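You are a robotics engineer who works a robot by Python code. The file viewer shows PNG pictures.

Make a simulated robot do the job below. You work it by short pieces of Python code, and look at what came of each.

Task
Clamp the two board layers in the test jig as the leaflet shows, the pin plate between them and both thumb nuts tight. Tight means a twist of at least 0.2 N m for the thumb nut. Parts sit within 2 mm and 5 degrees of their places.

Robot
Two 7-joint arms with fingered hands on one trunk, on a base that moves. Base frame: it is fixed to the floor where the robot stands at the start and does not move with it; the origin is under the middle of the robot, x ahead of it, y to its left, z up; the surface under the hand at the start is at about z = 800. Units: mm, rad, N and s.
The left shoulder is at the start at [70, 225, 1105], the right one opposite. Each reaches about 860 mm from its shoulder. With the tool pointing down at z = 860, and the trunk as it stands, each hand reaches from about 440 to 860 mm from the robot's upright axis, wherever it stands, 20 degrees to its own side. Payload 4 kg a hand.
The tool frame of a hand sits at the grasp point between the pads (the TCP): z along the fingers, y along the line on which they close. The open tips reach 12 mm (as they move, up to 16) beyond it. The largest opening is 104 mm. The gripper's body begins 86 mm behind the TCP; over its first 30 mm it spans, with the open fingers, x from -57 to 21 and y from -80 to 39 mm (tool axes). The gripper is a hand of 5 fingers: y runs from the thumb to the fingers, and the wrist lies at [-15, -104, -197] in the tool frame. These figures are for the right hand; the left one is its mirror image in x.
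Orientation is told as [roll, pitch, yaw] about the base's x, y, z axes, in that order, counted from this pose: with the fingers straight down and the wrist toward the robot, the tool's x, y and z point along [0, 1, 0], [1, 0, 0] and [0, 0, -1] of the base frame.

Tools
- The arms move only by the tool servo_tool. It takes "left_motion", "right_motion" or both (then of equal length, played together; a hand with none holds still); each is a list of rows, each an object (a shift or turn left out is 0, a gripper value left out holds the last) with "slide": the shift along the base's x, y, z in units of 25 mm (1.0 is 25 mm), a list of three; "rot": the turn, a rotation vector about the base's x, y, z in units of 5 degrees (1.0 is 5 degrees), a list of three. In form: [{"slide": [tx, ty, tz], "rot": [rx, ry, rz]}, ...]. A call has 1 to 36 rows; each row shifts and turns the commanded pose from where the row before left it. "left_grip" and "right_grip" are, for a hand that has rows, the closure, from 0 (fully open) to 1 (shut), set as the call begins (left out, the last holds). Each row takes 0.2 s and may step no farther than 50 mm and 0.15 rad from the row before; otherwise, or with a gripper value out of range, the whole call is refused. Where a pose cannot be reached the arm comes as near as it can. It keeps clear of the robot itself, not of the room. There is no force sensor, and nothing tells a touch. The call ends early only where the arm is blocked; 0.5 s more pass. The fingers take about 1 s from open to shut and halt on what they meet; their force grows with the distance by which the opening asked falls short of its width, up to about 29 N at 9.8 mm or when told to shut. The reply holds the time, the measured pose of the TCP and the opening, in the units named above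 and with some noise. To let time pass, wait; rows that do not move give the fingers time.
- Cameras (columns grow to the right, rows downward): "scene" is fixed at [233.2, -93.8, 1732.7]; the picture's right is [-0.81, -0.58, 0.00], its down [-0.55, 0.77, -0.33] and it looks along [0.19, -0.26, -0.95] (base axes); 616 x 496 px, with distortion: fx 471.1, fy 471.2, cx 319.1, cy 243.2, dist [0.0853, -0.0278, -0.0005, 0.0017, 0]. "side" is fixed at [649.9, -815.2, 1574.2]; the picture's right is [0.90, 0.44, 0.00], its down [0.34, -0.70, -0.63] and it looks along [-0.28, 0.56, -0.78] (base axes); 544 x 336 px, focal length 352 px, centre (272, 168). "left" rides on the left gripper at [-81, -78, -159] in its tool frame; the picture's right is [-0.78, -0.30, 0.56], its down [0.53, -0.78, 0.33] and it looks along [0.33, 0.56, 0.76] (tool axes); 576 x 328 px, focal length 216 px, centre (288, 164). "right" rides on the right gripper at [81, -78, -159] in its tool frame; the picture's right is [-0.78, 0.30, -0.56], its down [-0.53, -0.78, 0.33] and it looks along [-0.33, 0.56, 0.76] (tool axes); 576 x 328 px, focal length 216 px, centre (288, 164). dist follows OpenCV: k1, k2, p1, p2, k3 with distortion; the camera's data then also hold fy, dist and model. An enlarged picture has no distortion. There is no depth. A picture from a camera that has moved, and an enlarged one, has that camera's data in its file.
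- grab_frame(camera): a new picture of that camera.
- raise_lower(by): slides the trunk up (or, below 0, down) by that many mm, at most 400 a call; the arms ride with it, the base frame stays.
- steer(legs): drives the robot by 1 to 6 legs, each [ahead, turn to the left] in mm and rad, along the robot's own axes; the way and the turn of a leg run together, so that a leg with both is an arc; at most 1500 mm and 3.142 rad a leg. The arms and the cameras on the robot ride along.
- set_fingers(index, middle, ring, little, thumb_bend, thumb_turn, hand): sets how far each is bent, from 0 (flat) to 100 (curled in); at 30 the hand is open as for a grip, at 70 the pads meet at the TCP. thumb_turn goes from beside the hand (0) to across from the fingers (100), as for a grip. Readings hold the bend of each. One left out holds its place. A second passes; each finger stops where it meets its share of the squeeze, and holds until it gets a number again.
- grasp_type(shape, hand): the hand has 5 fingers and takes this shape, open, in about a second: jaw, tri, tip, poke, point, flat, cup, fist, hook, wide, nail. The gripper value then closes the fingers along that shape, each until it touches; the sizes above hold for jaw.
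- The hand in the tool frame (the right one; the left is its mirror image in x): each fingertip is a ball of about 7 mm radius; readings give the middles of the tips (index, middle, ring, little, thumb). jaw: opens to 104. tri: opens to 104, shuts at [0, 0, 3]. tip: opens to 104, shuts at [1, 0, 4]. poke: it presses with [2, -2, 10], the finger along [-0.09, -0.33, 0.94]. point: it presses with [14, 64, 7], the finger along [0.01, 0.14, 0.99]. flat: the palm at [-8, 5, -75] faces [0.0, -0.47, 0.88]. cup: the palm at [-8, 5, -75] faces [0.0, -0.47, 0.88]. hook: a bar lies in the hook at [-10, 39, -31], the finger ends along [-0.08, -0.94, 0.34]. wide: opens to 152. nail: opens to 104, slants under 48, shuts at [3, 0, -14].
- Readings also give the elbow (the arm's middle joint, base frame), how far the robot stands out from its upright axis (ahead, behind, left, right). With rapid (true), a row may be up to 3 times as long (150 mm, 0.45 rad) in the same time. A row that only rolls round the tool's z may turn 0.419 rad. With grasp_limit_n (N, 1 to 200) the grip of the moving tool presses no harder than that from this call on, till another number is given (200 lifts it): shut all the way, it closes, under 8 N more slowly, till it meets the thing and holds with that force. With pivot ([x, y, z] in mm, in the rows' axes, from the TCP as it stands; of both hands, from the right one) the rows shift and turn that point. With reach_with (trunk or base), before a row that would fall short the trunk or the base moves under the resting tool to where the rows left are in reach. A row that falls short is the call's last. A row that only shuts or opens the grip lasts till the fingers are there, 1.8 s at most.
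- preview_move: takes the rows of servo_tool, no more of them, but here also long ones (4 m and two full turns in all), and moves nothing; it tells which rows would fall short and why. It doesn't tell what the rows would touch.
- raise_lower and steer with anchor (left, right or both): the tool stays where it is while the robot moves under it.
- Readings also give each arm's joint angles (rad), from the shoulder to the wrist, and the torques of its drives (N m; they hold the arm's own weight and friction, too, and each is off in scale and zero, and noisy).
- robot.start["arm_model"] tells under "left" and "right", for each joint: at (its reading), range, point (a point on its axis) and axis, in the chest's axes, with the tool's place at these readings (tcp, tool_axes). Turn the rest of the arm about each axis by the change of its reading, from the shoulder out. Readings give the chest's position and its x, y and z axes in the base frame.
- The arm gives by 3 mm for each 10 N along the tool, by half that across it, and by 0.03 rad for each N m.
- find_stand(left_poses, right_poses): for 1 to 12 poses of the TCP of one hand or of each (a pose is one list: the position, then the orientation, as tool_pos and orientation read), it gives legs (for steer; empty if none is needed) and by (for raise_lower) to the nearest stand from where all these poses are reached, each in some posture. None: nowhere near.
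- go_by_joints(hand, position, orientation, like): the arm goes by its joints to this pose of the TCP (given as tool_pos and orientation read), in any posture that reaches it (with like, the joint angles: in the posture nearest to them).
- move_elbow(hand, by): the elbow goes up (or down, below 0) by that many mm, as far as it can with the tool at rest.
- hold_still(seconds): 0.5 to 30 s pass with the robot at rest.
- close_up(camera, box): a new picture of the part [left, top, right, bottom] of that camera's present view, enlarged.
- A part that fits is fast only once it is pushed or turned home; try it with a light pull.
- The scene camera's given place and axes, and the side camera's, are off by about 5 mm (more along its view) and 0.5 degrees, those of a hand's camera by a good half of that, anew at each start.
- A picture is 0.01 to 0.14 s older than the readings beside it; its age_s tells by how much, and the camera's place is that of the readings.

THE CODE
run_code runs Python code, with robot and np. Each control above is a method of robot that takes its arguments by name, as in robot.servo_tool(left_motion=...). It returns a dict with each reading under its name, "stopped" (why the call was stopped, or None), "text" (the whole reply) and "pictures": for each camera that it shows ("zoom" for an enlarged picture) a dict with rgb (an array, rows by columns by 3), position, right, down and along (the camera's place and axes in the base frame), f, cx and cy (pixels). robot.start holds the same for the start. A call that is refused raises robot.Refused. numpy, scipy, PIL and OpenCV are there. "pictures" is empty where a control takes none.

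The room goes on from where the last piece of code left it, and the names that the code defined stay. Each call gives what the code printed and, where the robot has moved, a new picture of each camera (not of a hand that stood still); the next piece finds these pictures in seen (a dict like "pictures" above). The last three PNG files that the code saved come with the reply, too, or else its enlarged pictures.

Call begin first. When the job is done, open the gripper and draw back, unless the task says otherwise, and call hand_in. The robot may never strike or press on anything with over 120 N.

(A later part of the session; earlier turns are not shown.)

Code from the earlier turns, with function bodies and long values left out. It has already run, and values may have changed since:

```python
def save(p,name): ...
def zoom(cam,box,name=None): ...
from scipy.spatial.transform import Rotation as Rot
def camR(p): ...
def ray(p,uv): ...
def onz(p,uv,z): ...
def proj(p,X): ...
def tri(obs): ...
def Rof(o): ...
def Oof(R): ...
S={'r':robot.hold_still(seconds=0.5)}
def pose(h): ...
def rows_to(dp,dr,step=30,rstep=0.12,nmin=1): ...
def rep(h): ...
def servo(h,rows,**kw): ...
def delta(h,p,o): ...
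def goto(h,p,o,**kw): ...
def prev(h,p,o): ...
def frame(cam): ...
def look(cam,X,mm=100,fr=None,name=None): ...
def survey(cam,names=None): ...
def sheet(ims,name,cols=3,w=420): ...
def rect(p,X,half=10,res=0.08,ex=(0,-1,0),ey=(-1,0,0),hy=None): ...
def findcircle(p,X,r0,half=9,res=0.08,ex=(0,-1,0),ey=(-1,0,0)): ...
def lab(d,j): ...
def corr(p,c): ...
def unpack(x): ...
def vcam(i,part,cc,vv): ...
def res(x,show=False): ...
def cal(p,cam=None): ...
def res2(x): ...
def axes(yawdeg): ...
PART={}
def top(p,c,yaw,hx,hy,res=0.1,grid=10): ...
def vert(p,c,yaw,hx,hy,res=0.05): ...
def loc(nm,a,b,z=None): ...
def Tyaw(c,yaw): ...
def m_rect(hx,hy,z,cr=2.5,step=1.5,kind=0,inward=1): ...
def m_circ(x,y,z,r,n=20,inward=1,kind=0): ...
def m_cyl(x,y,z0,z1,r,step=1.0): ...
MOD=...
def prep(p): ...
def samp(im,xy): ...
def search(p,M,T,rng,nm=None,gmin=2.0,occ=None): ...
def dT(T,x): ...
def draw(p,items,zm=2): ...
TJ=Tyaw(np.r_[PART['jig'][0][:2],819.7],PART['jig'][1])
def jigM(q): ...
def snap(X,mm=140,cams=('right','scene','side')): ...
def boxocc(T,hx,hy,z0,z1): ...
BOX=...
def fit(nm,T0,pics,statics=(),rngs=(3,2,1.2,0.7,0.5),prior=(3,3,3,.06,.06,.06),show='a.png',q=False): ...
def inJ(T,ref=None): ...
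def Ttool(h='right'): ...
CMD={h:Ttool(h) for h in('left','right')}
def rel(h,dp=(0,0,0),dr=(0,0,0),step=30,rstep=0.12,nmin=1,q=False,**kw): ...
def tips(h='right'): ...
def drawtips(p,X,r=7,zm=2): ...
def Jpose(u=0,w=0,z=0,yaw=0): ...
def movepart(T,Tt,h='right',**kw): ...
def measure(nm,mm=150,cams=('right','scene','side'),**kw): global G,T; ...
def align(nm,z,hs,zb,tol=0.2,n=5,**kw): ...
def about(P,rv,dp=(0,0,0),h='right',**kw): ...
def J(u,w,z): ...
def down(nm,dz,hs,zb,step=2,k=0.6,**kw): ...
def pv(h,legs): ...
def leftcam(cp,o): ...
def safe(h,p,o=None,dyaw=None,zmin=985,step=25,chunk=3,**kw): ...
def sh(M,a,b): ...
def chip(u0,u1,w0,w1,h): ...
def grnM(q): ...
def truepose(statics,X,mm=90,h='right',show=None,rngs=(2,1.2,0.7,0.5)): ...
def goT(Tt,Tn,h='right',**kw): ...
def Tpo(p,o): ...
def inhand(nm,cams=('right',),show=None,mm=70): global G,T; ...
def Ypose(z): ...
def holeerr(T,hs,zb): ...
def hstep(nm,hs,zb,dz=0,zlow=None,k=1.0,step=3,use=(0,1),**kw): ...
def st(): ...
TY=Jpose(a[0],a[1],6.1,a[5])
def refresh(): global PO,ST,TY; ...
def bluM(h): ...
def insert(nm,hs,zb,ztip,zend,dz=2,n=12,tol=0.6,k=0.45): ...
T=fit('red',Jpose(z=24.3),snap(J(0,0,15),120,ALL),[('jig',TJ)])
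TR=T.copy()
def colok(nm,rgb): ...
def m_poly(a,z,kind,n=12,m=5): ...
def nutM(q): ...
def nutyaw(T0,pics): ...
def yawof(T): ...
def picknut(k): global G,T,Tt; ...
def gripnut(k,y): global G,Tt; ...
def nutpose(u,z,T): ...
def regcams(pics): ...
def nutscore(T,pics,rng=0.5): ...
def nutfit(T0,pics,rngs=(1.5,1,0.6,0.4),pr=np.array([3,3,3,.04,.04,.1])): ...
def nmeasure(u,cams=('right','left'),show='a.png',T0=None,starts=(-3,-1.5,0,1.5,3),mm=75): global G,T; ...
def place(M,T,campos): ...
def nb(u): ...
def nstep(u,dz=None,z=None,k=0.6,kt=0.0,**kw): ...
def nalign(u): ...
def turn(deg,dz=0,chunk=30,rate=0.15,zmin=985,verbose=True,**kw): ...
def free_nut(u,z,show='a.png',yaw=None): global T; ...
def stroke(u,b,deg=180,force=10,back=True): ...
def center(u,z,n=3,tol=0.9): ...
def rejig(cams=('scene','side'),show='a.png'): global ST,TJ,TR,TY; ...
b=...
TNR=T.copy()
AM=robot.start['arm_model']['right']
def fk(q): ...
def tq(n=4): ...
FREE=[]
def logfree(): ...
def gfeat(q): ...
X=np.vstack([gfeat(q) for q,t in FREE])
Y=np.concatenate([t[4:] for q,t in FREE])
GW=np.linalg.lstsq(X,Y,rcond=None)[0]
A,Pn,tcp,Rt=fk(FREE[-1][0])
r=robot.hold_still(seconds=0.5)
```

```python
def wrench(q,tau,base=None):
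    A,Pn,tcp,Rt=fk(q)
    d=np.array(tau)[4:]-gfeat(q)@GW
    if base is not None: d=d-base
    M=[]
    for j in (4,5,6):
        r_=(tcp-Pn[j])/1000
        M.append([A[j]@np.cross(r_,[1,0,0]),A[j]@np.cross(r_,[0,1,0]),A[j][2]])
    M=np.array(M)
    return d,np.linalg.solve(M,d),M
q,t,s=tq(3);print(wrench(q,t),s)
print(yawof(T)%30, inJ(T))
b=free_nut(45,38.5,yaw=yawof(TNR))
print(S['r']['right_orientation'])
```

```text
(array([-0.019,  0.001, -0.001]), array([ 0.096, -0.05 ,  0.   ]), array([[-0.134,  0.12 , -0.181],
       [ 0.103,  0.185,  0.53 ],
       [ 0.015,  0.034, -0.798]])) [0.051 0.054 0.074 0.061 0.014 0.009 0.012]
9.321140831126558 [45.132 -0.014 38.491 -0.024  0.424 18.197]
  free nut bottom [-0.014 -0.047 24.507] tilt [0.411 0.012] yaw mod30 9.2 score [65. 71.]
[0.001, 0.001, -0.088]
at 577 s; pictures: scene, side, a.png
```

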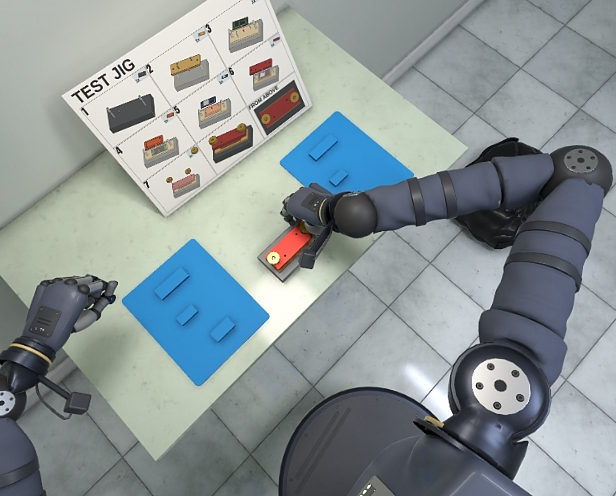

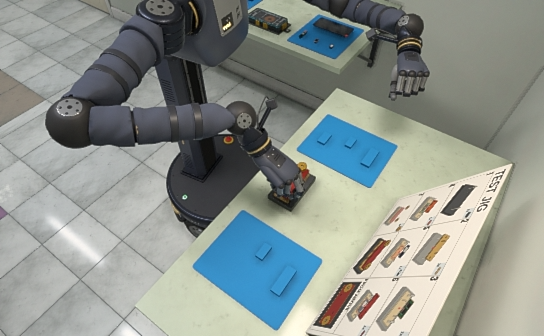

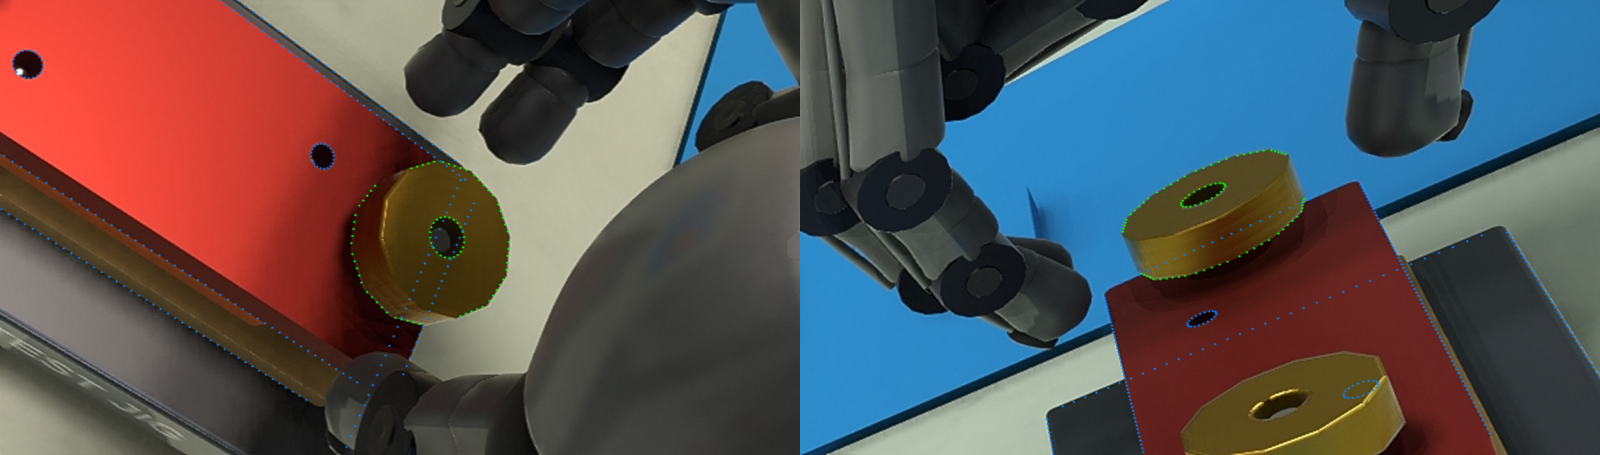

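```python
def hyaw(): return np.degrees(S['r']['right_orientation'][2])
def logt(n=2,base=None):
    q,t,s=tq(n);d,w,M=wrench(q,t,base);f=S['r']['right_fingertips']
    print(f"   yaw {hyaw():.1f} cmd {yawcmd():.1f} tcp {np.round(np.linalg.inv(TJ)@np.r_[S['r']['right_tool_pos'],1],1)[:3]} dtau {d} Fx,Fy,Mz {w} w {S['r']['right_width']} tips {f[0]} {f[1]} {f[4]}")
    return d,w
def yawcmd():
    R=CMD['right'][:3,:3];return np.degrees(np.arctan2(R[1,1],R[0,1]))
print(yawcmd())
turn(69.2-hyaw(),chunk=90,verbose=False)
center(45,24.5+14.2)
logt()
r=rel('right',right_grip=1.0,grasp_limit_n=5,q=True)
logt()
for i in range(3):
    ok=turn(-30,dz=-0.1,chunk=30,verbose=False);d,w=logt()
    if not ok or abs(w[2])>0.08: break
```

```text
-5.287501195398102
   centred, rest [-0.3  0.5 -0.6]
   yaw 69.2 cmd 69.0 tcp [45.4  0.5 39.3] dtau [0.01  0.03  0.017] Fx,Fy,Mz [ 0.076  0.06  -0.022] w 40.8 tips [8.7, 28.9, 3.7] [-9.1, 28.4, 4.1] [0.1, -28.7, 3.3]
   yaw 69.0 cmd 69.0 tcp [45.3  0.5 39.1] dtau [-0.059 -0.076  0.006] Fx,Fy,Mz [-0.303 -0.442 -0.01 ] w 17.8 tips [9.3, 15.1, 3.6] [-8.4, 15.5, 4.6] [-0.2, -18.2, 3.0]
   yaw 39.5 cmd 39.0 tcp [45.3  0.3 39. ] dtau [-0.365 -0.046 -0.071] Fx,Fy,Mz [ 0.552 -2.064 -0.011] w 16.6 tips [9.3, 15.1, 3.6] [-9.8, 14.9, 4.7] [-0.3, -18.8, 3.2]
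   yaw 9.5 cmd 9.0 tcp [45.2 -0.1 39.2] dtau [-0.111 -0.47  -0.093] Fx,Fy,Mz [-1.324 -1.939  0.017] w 14.6 tips [9.3, 15.1, 3.6] [-9.8, 14.9, 4.7] [-1.1, -18.2, 4.1]
   yaw -20.7 cmd -21.0 tcp [45.7  0.3 39.4] dtau [-0.051 -0.2   -0.027] Fx,Fy,Mz [-0.301 -0.864 -0.006] w 14.9 tips [9.3, 15.1, 3.6] [-7.6, 15.9, 4.7] [-0.4, -18.1, 3.8]
at 590 s; pictures: scene, right, side
```

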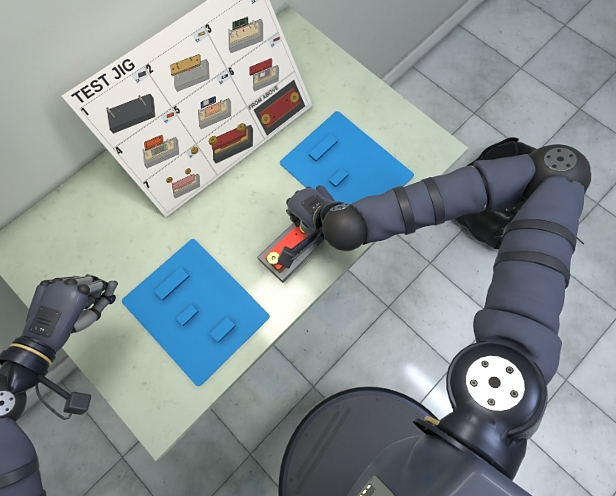

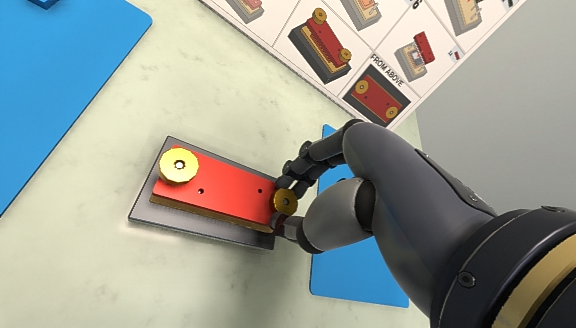

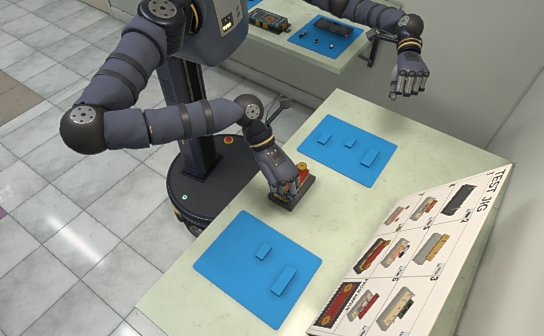

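```python
for i in range(7):
    ok=turn(-10,dz=-0.03,chunk=30,verbose=False);d,w=logt()
    if not ok or abs(w[2])>0.06: break
```

```text
yaw -30.7 cmd -31.0 tcp [45.5  0.2 39.4] dtau [ 0.029 -0.123 -0.036] Fx,Fy,Mz [-0.471 -0.422  0.016] w 14.2 tips [9.3, 15.1, 3.6] [-9.4, 14.6, 5.0] [0.5, -17.6, 4.0]
   yaw -40.9 cmd -41.0 tcp [45.7  0.2 39.4] dtau [-0.121 -0.126 -0.01 ] Fx,Fy,Mz [ 0.237 -0.805  0.003] w 16.3 tips [9.3, 15.1, 3.6] [-9.4, 14.6, 5.0] [-0.1, -17.4, 3.6]
   yaw -51.0 cmd -51.0 tcp [44.9  0.7 39.4] dtau [ 0.037 -0.042  0.006] Fx,Fy,Mz [-0.22  -0.031 -0.018] w 17.2 tips [9.3, 15.1, 3.6] [-9.4, 14.6, 5.0] [-0.1, -17.8, 2.8]
   yaw -60.6 cmd -61.0 tcp [45.8  0.5 39.7] dtau [-0.265 -0.207  0.032] Fx,Fy,Mz [ 0.672 -1.536 -0.022] w 16.7 tips [9.3, 15.1, 3.6] [-9.4, 14.6, 5.0] [0.4, -18.6, 3.2]
   yaw -70.8 cmd -71.0 tcp [45.7  0.6 39.9] dtau [-0.18  -0.135  0.017] Fx,Fy,Mz [ 0.415 -1.081 -0.002] w 16.0 tips [9.3, 15.1, 3.6] [-9.4, 14.6, 5.0] [-0.2, -18.3, 2.9]
   yaw -80.6 cmd -81.0 tcp [45.3  0.5 39.8] dtau [-0.159 -0.09   0.042] Fx,Fy,Mz [ 0.445 -0.818 -0.026] w 15.1 tips [9.3, 15.1, 3.6] [-9.4, 14.6, 5.0] [0.5, -18.5, 3.0]
   yaw -90.8 cmd -91.0 tcp [45.5 -0.7 40.2] dtau [-0.317  0.042  0.078] Fx,Fy,Mz [ 1.362 -0.752 -0.026] w 16.5 tips [9.3, 15.1, 3.6] [-7.8, 14.9, 5.0] [0.0, -17.8, 2.9]
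at 603 s; pictures: scene, right, side
```

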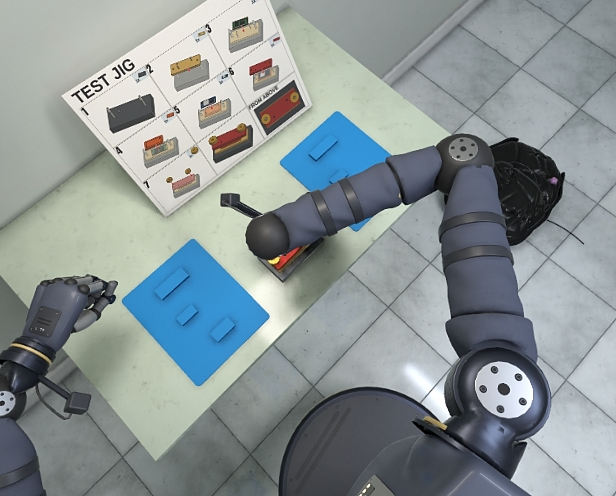

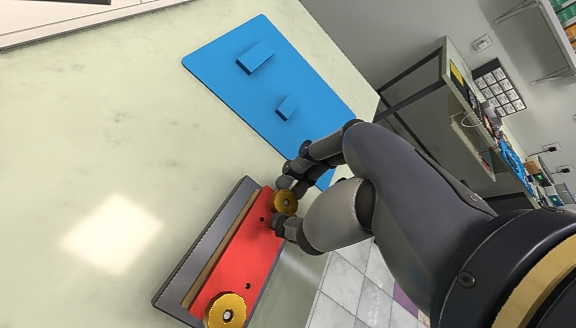

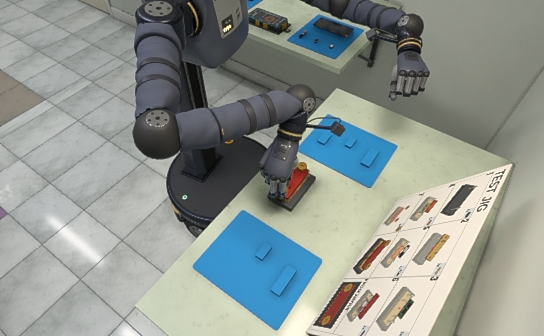

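```python
rel('right',right_grip=0.6,q=True,nmin=2)
logt()
turn(-5-hyaw(),dz=0.0,chunk=90,verbose=False)
b=free_nut(45,38.1,yaw=9.2-160)
TNR=T.copy()
```

```text
yaw -90.8 cmd -91.0 tcp [45.4 -0.4 40.8] dtau [-0.007  0.006  0.018] Fx,Fy,Mz [ 0.07   0.026 -0.02 ] w 41.2 tips [9.2, 27.5, 3.8] [-8.2, 27.8, 3.4] [-0.1, -28.7, 2.9]
  free nut bottom [-0.281 -0.85  24.376] tilt [0.458 0.124] yaw mod30 7.5 score [60. 62.]
at 609 s; pictures: scene, right, side, a.png
```

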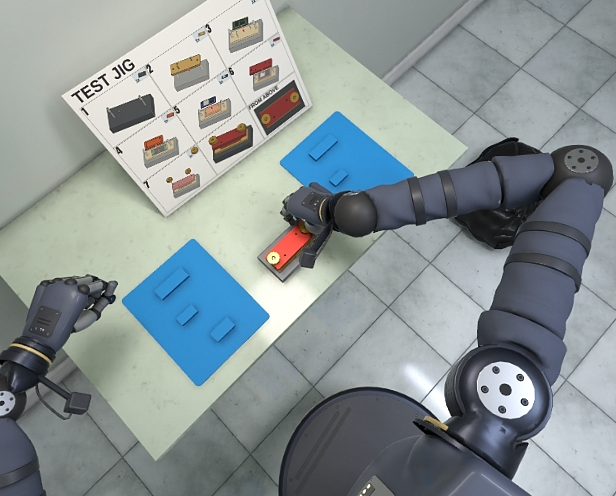

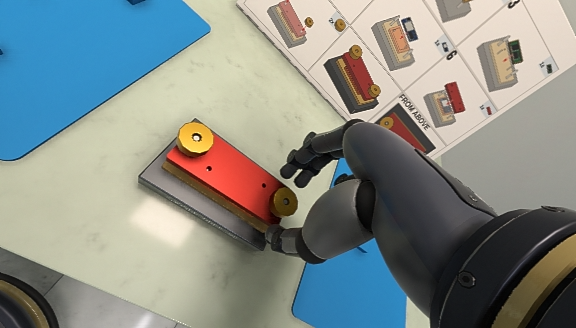

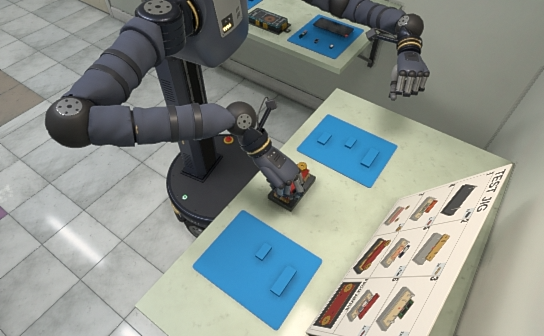

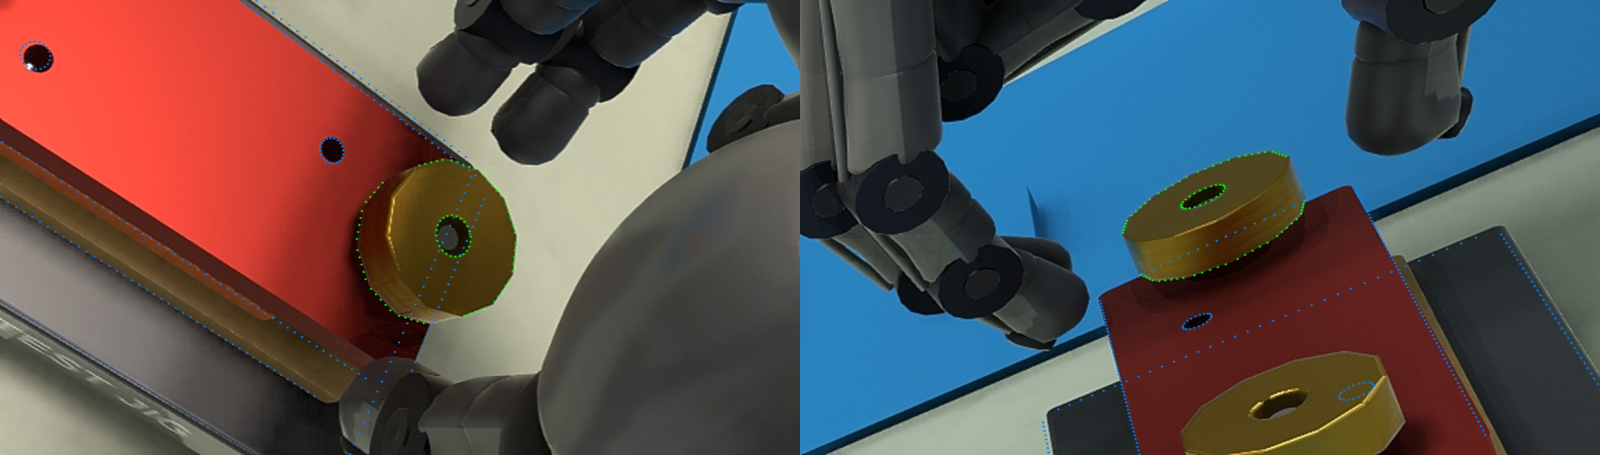

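```python
rel('right',[0,0,30],q=True,step=10)
rel('right',J(75,-10,95)-Ttool()[:3,3],q=True,step=20)
rejig()
```

```text
 fit scene:74/75(0.01) side:81/98(0.04)
 sd [0.031 0.043 0.01  0.027 0.028 0.042] cam shifts []
jig moved [ 0.013 -0.046 -0.001 -0.002 -0.001 -0.036] total [-0.259 -0.545 -0.003  0.001 -0.002  0.561]
red [ 0.212  0.015 24.136 -0.468  0.251  0.596]
at 611 s; pictures: scene, right, side, a.png
```

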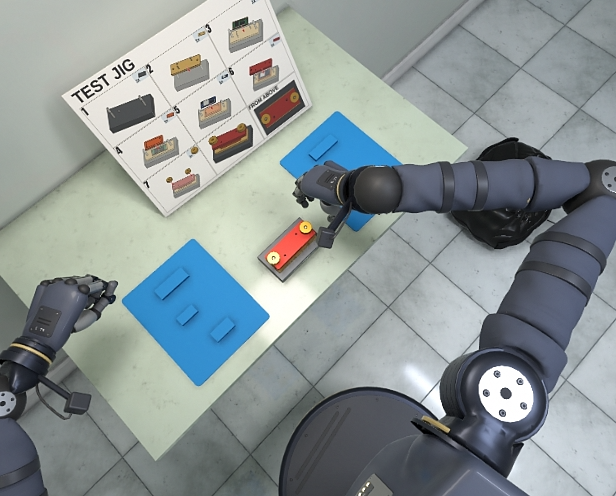

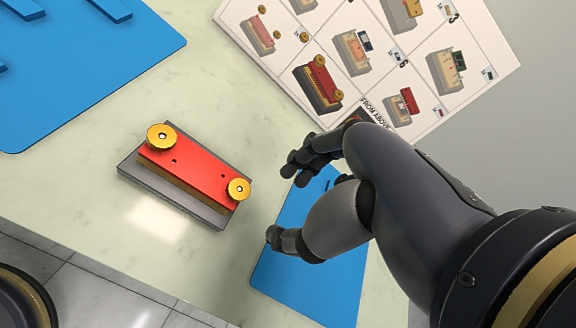

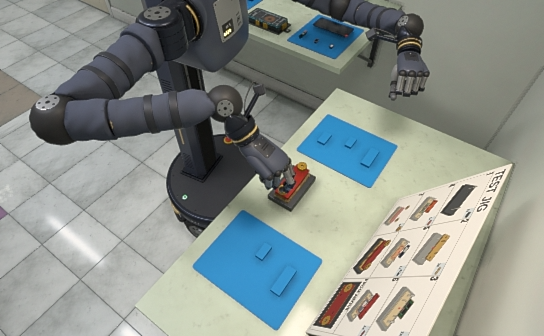

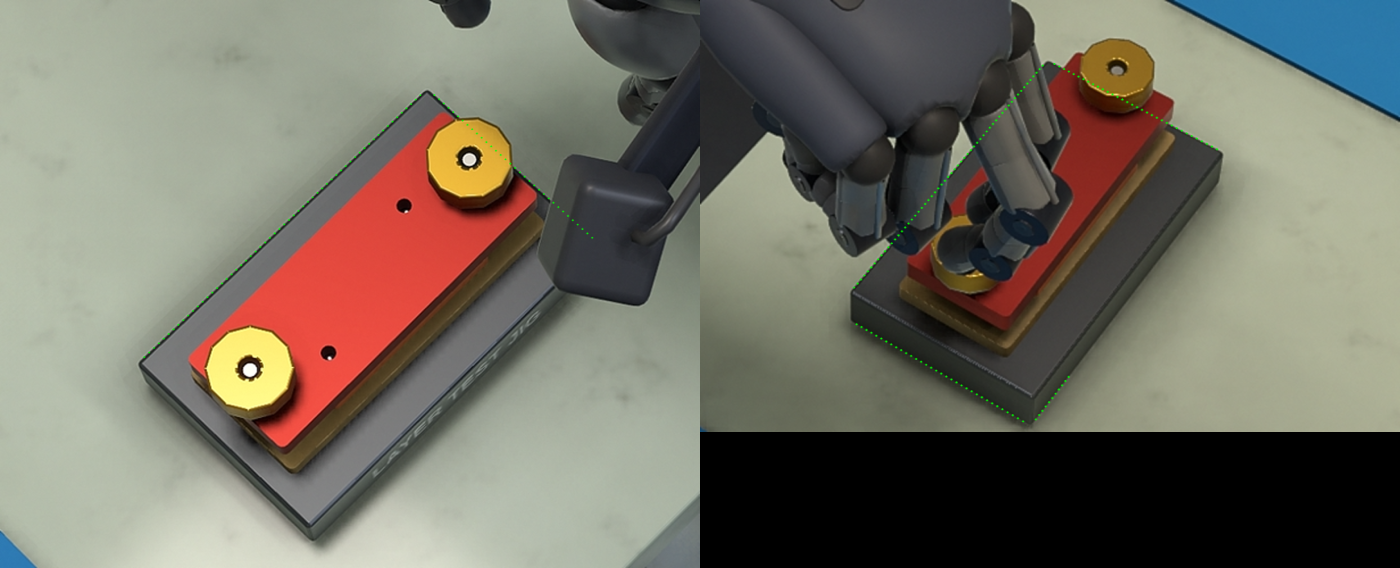

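```python
pics=snap(J(0,0,15),140,('right','left','scene'))
TR=fit('redS',TR,pics,[('jig',TJ),('yelB',TY)],rngs=(1.5,1,0.6,0.4),show='b.png');print('red',inJ(TR))
ST=[('jig',TJ),('redS',TR),('yelB',TY)]
b=free_nut(45,38.1,yaw=7.5);TNR=T.copy()
b=free_nut(-45,38.5,yaw=20.5,show='c.png');TNL=T.copy()
```

```text
fit right:152/196(0.05) right*:103/105(0.02) right*:54/69(0.07) left:174/191(0.04) left*:118/160(0.02) left*:16/27(0.11) scene:201/207(0.04) scene*:67/67(0.02) scene*:2/95(0.29)
 sd [0.03  0.046 0.084 0.082 0.223 0.033] cam shifts [('left', array([ 1.  , -0.66, -0.44])), ('right', array([-0.19,  0.7 , -0.06]))]
red [ 0.289  0.038 24.04  -0.205  0.275  0.607]
  free nut bottom [ 0.031 -0.037 23.91 ] tilt [0.492 0.155] yaw mod30 8.9 score [56. 65.]
  free nut bottom [ 0.158 -0.057 24.436] tilt [-0.4    0.368] yaw mod30 20.6 score [57. 54.]
at 611 s; pictures: b.png, a.png, c.png
```

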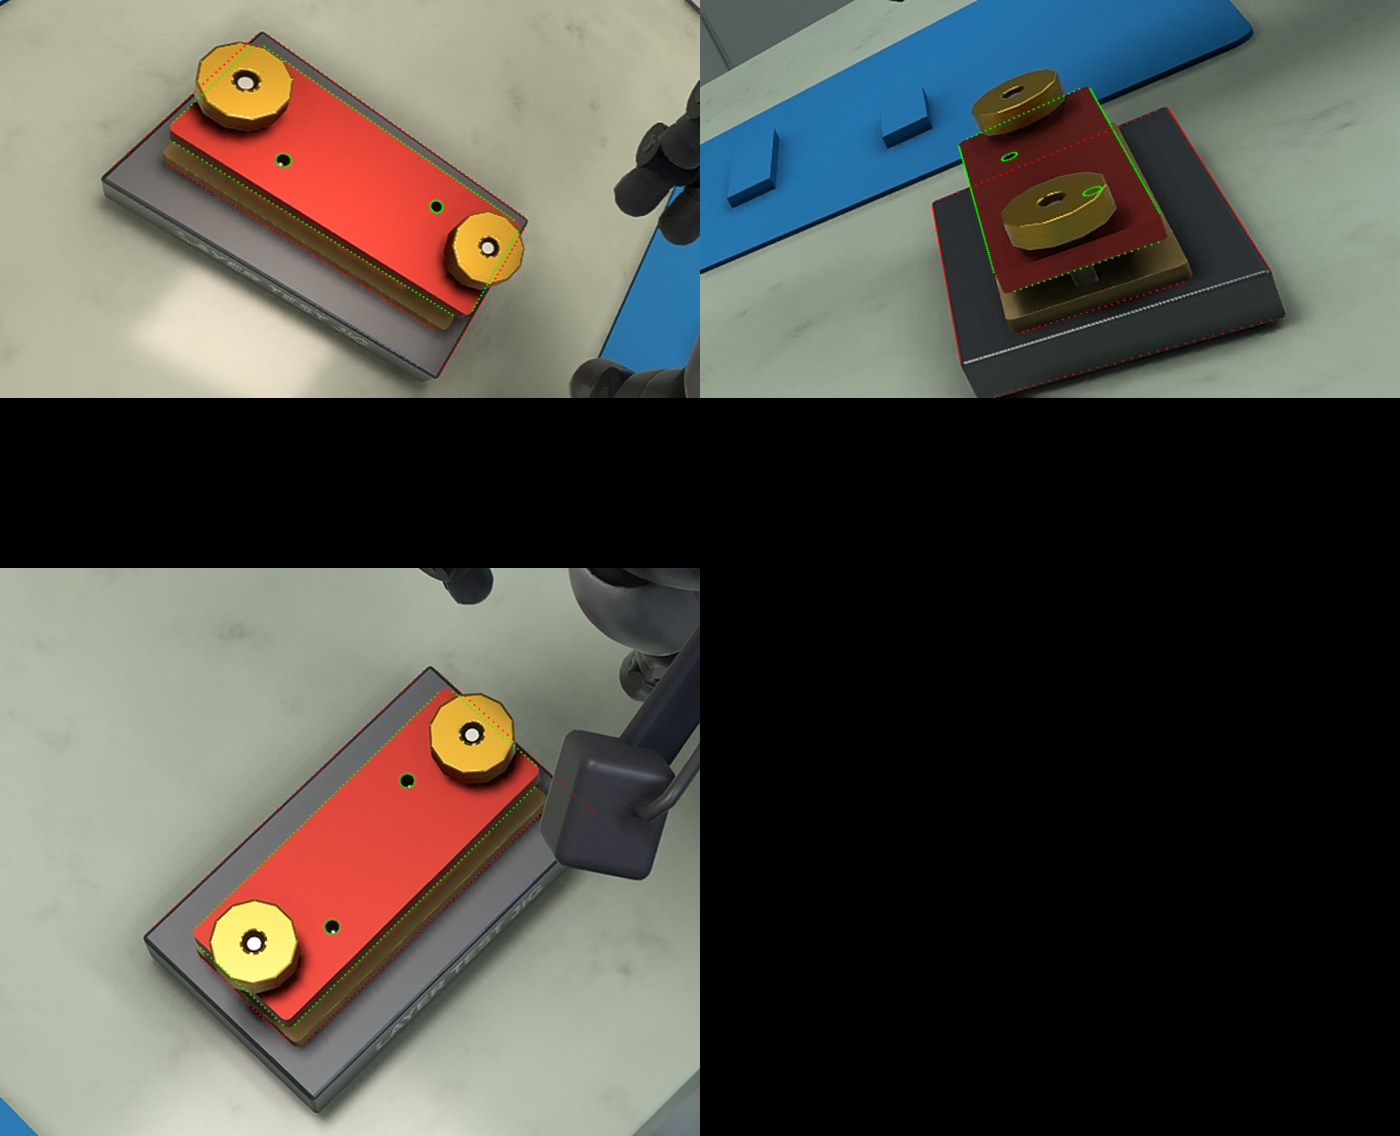

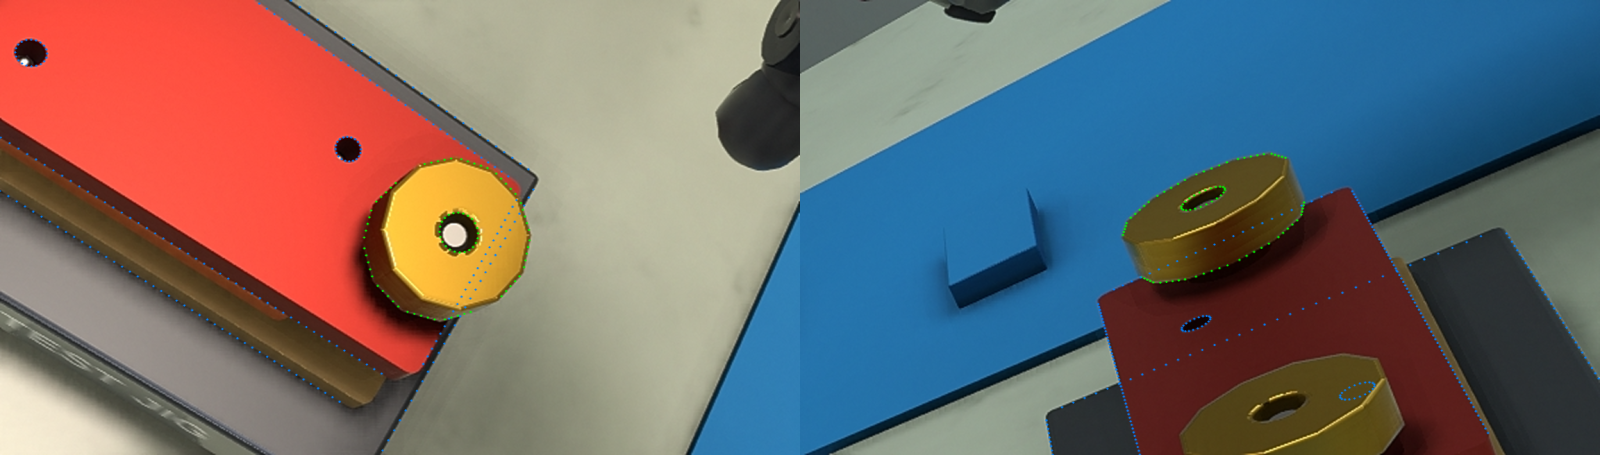

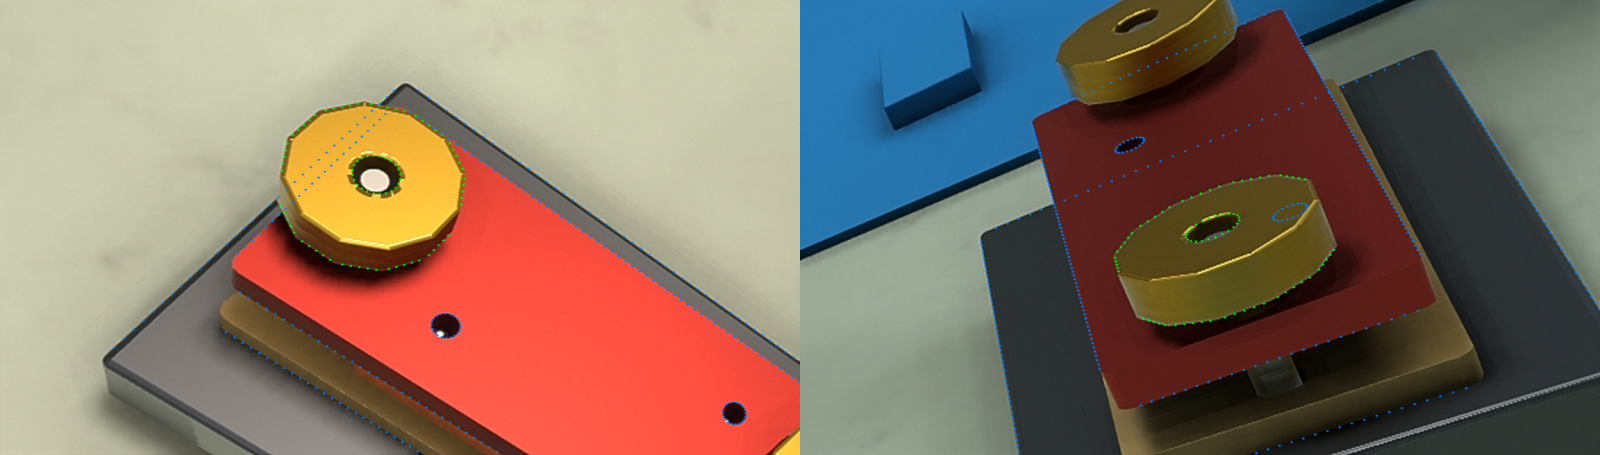

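```python
safe('right',J(-45,0,75),dyaw=0)
turn(80.6-hyaw(),chunk=45,verbose=False)
center(-45,60)
rel('right',[0,0,-19],q=True,step=6)
center(-45,24.5+14.2)
logt()
r=rel('right',right_grip=1.0,grasp_limit_n=6,q=True)
logt()
for a in (30,30,30,15,15,10,10,10,10,10):
    ok=turn(-a,dz=-a/360,chunk=30,verbose=False);d,w=logt()
    if not ok or abs(w[2])>0.06: break
```

```text
right [469.9, -260.3, 894.0] [-0.11  0.23 -4.93] w 41.3 q [1.501, 1.225, -1.559, 2.304, 0.911, -1.314, 1.251] stop None t 613.4
  elbows [[135, -547, 1104], [199, -526, 1099]]
   centred, rest [-0.5  0.5 -0.9]
   centred, rest [-0.3 -0.2 -0.4]
   yaw 80.2 cmd 80.3 tcp [-45.5   0.7  38.9] dtau [0.018 0.003 0.015] Fx,Fy,Mz [-0.055  0.068 -0.016] w 41.3 tips [9.2, 27.5, 3.8] [-8.2, 27.8, 3.4] [-0.1, -28.7, 2.9]
   yaw 80.2 cmd 80.3 tcp [-45.5   0.6  38.8] dtau [-0.017  0.033 -0.005] Fx,Fy,Mz [ 0.167 -0.002 -0.001] w 18.5 tips [7.6, 15.2, 4.0] [-8.3, 16.0, 3.6] [0.1, -19.3, 2.7]
   yaw 50.8 cmd 50.3 tcp [-45.7   0.7  39. ] dtau [ 0.094  0.076 -0.026] Fx,Fy,Mz [-0.013  0.714  0.061] w 19.0 tips [7.6, 15.2, 4.0] [-7.6, 15.9, 3.8] [-0.7, -18.2, 3.5]
at 627 s; pictures: scene, right, side
```

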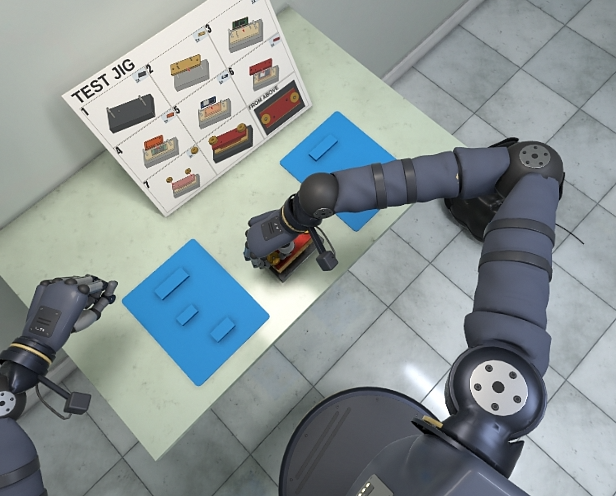

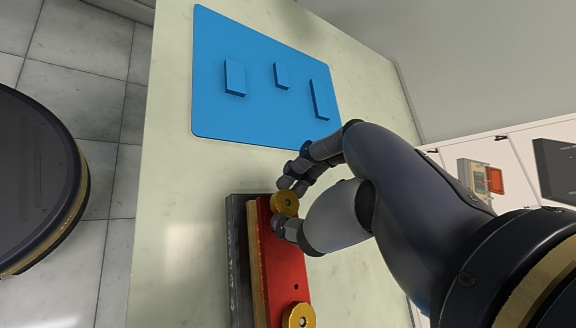

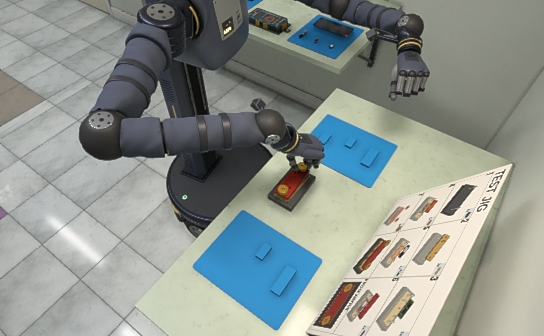

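```python
def nyaw(u,z=38.1,show=None):
    pics=regcams(snap(J(u*0.85,0,36),75,('right','left')))
    T0=Jpose(u,0,z,hyaw()-PART['jig'][1])
    T0,a=nutyaw(T0,pics)
    T1=nutfit(T0,pics,pr=np.array([.5,.5,.3,.005,.005,.1]))
    y=yawof(T1);lag=(y-hyaw()+15)%30-15
    print(f"      nut yaw mod30 {y%30:.1f} minus hand {lag:.1f} pos {inJ(T1)[:3].round(2)} score {nutscore(T1,pics).round()}")
    if show: sheet([draw(p,[(MOD['nut'],T1,(0,255,0))]+[(MOD[sn],Ts,(0,128,255)) for sn,Ts in ST]) for p in pics],show,cols=2,w=800)
    return y
nyaw(-45,38.4,'a.png')
logt()
for a in (30,30,15):
    ok=turn(-a,dz=-a/360,chunk=30,verbose=False);d,w=logt();nyaw(-45,38.2,'b.png')
    if not ok or abs(w[2])>0.1: break
```

```text
      nut yaw mod30 26.8 minus hand 6.0 pos [-45.21  -0.47  38.3 ] score [49. 14.]
   yaw 50.8 cmd 50.3 tcp [-45.6   1.   39. ] dtau [0.174 0.006 0.074] Fx,Fy,Mz [-0.552  0.731 -0.05 ] w 19.0 tips [7.6, 15.2, 4.0] [-7.6, 15.9, 3.8] [-0.1, -19.1, 2.9]
   yaw 20.3 cmd 20.3 tcp [-45.3   0.7  39.1] dtau [ 0.297 -0.247  0.024] Fx,Fy,Mz [-2.161 -0.246 -0.039] w 19.3 tips [7.6, 15.2, 4.0] [-8.5, 14.6, 4.4] [0.0, -17.8, 2.9]
      nut yaw mod30 2.0 minus hand 11.7 pos [-45.09  -0.39  38.36] score [23. 20.]
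   yaw -9.4 cmd -9.7 tcp [-45.3   0.9  39.4] dtau [ 0.334 -0.004 -0.002] Fx,Fy,Mz [-1.655  0.525 -0.012] w 18.1 tips [9.0, 15.1, 3.9] [-8.5, 14.6, 4.4] [-1.3, -18.3, 3.5]
      nut yaw mod30 28.6 minus hand 8.0 pos [-45.01  -0.15  38.36] score [31. 45.]
   yaw -24.5 cmd -24.7 tcp [-45.1   0.7  39. ] dtau [ 0.58   0.132 -0.002] Fx,Fy,Mz [-2.574  1.551 -0.027] w 18.6 tips [7.6, 15.2, 4.1] [-8.5, 14.6, 4.4] [0.6, -18.0, 3.2]
      nut yaw mod30 10.2 minus hand 4.7 pos [-45.12  -0.11  38.43] score [31. 50.]
at 634 s; pictures: scene, right, side, a.png, b.png
```

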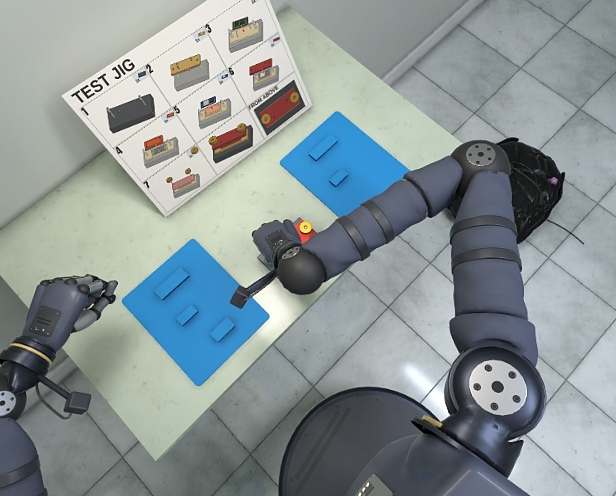

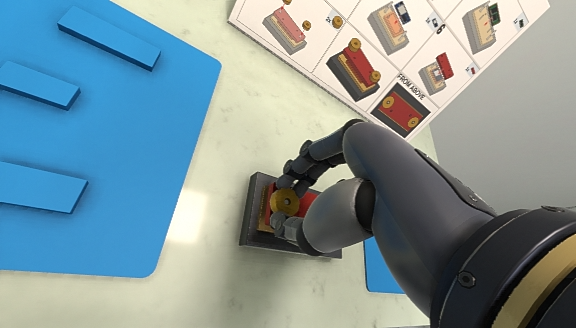

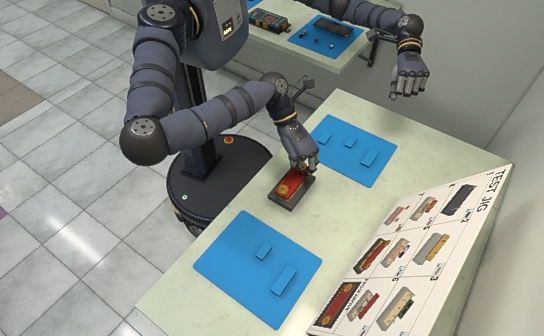

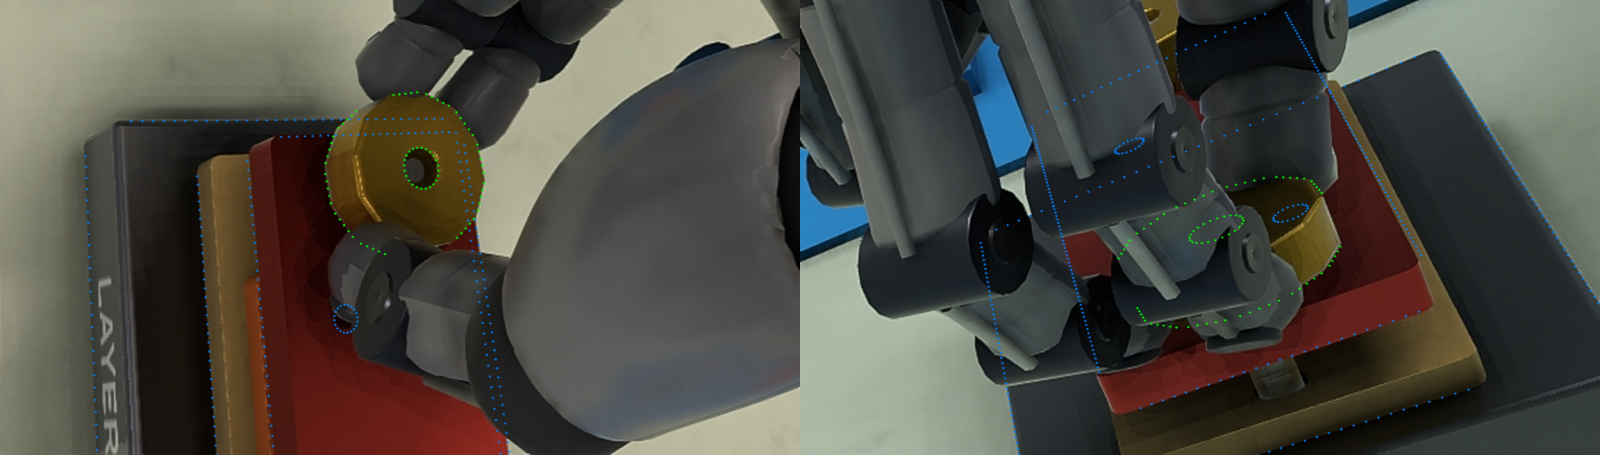

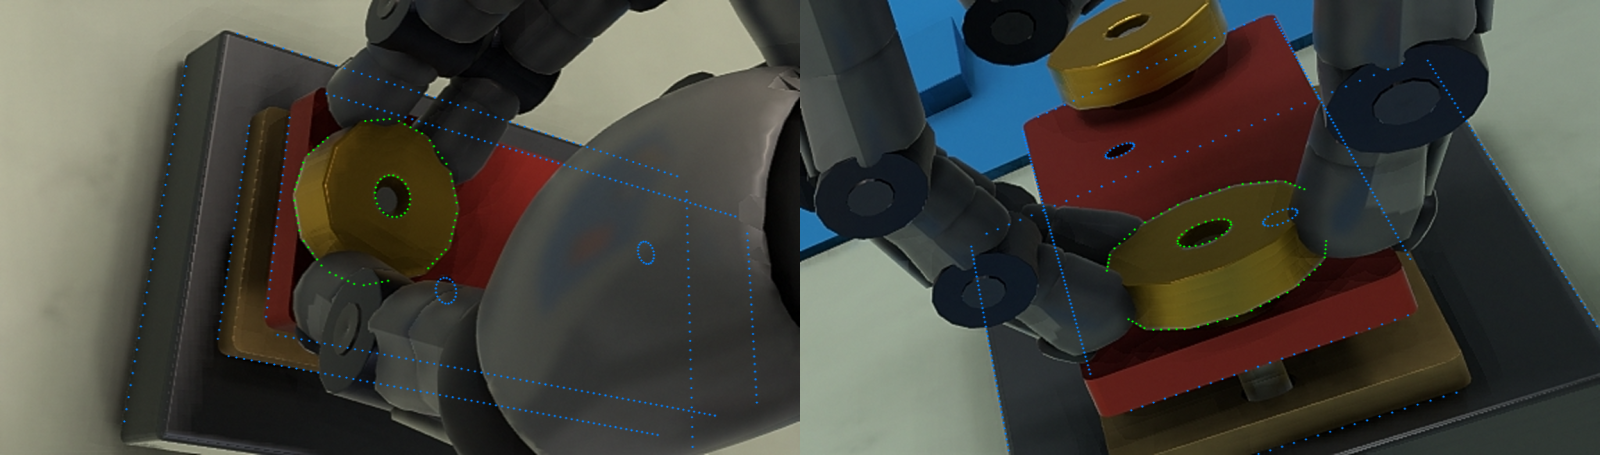

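```python
rel('right',right_grip=0.6,q=True,nmin=2)
logt()
rel('right',[0,0,30],q=True,step=10)
turn(-5-hyaw(),chunk=90,verbose=False)
rel('right',J(85,0,110)-Ttool()[:3,3],q=True,step=20)
rejig()
print(BOX['jig'],PART['jig'])
```

```text
yaw -24.4 cmd -24.7 tcp [-44.9   0.3  38.9] dtau [ 0.015 -0.003  0.008] Fx,Fy,Mz [-0.063  0.039 -0.011] w 41.5 tips [9.1, 28.3, 3.9] [-7.6, 27.9, 4.6] [0.1, -29.2, 2.5]
 fit scene:83/84(0.02) side:71/97(0.06)
 sd [0.032 0.04  0.01  0.027 0.028 0.043] cam shifts []
jig moved [-0.006 -0.016 -0.001 -0.001  0.003  0.016] total [-0.265 -0.561 -0.005  0.     0.     0.577]
red [ 0.262  0.521 24.018 -0.382  0.092 -0.149]
(1, 1, -19, -18) (array([ 462.993, -305.343,  855.834]), -8.895370423075123)
at 641 s; pictures: scene, right, side, a.png
```

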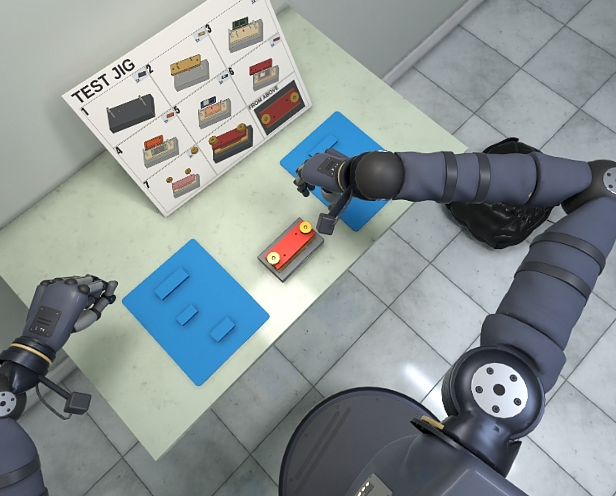

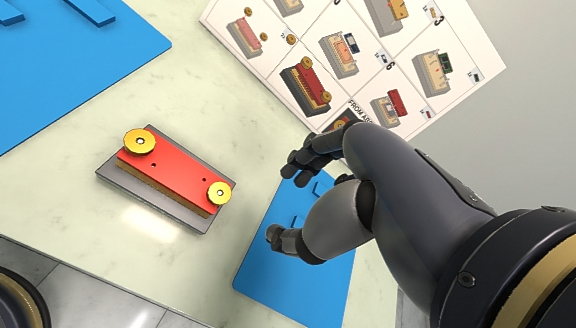

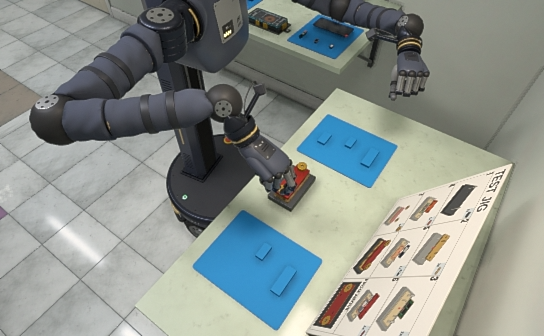

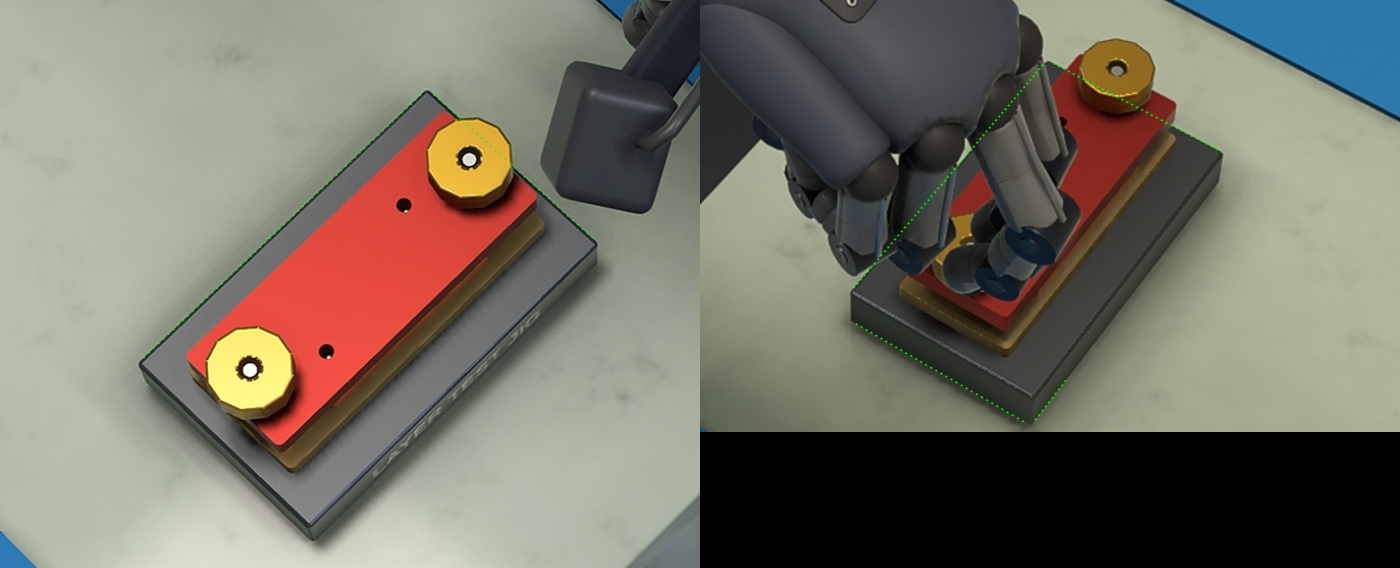

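```python
pics=snap(J(0,0,15),140,('right','left','scene'))
TR=fit('redS',TR,pics,[('jig',TJ),('yelB',TY)],rngs=(1.5,1,0.6,0.4),show=None,q=True);print('red',inJ(TR))
ST=[('jig',TJ),('redS',TR),('yelB',TY)]
b=free_nut(45,38.0,yaw=8.9,show=None);TNR=T.copy()
b=free_nut(-45,38.2,yaw=10,show='c.png');TNL=T.copy()
def jigtrack(show=None):
    pics=snap(J(0,0,10),140,('scene','side'))
    Tn=fit('jig',TJ,pics,rngs=(3,2,1.2,0.7,0.4),prior=(3,3,.01,.0005,.0005,.1),show=show,q=True);d=inJ(Tn)
    print('      jig moved',d[[0,1,5]].round(2));return d
yl=yawof(TNL)%30
safe('right',J(-45,0,75),dyaw=0)
turn(60+yl-hyaw(),chunk=45,verbose=False)
center(-45,60)
rel('right',[0,0,-19],q=True,step=6)
center(-45,39.0)
logt(3);jigtrack('a.png')
```

```text
red [ 0.329  0.576 23.829 -0.202  0.152 -0.144]
  free nut bottom [-0.009 -0.045 23.827] tilt [0.566 0.241] yaw mod30 8.8 score [56. 66.]
  free nut bottom [ 0.126  0.022 24.161] tilt [-0.288  0.195] yaw mod30 10.0 score [58. 56.]
right [469.0, -258.2, 895.9] [-0.34  0.23 -5.1 ] w 41.7 q [1.412, 1.215, -1.466, 2.306, 0.897, -1.347, 1.243] stop None t 643.0
  elbows [[134, -548, 1098], [200, -528, 1093]]
   centred, rest [-1.   0.4 -0.2]
   centred, rest [ 0.2  0.8 -1.3]
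   yaw 70.1 cmd 69.8 tcp [-44.4   0.5  40.1] dtau [ 0.008  0.009 -0.003] Fx,Fy,Mz [0.023 0.069 0.004] w 41.7 tips [9.1, 28.3, 3.9] [-7.6, 27.9, 4.6] [0.1, -29.2, 2.5]
      jig moved [ 0.02  0.05 -0.04]
at 653 s; pictures: scene, right, side, c.png, a.png
```

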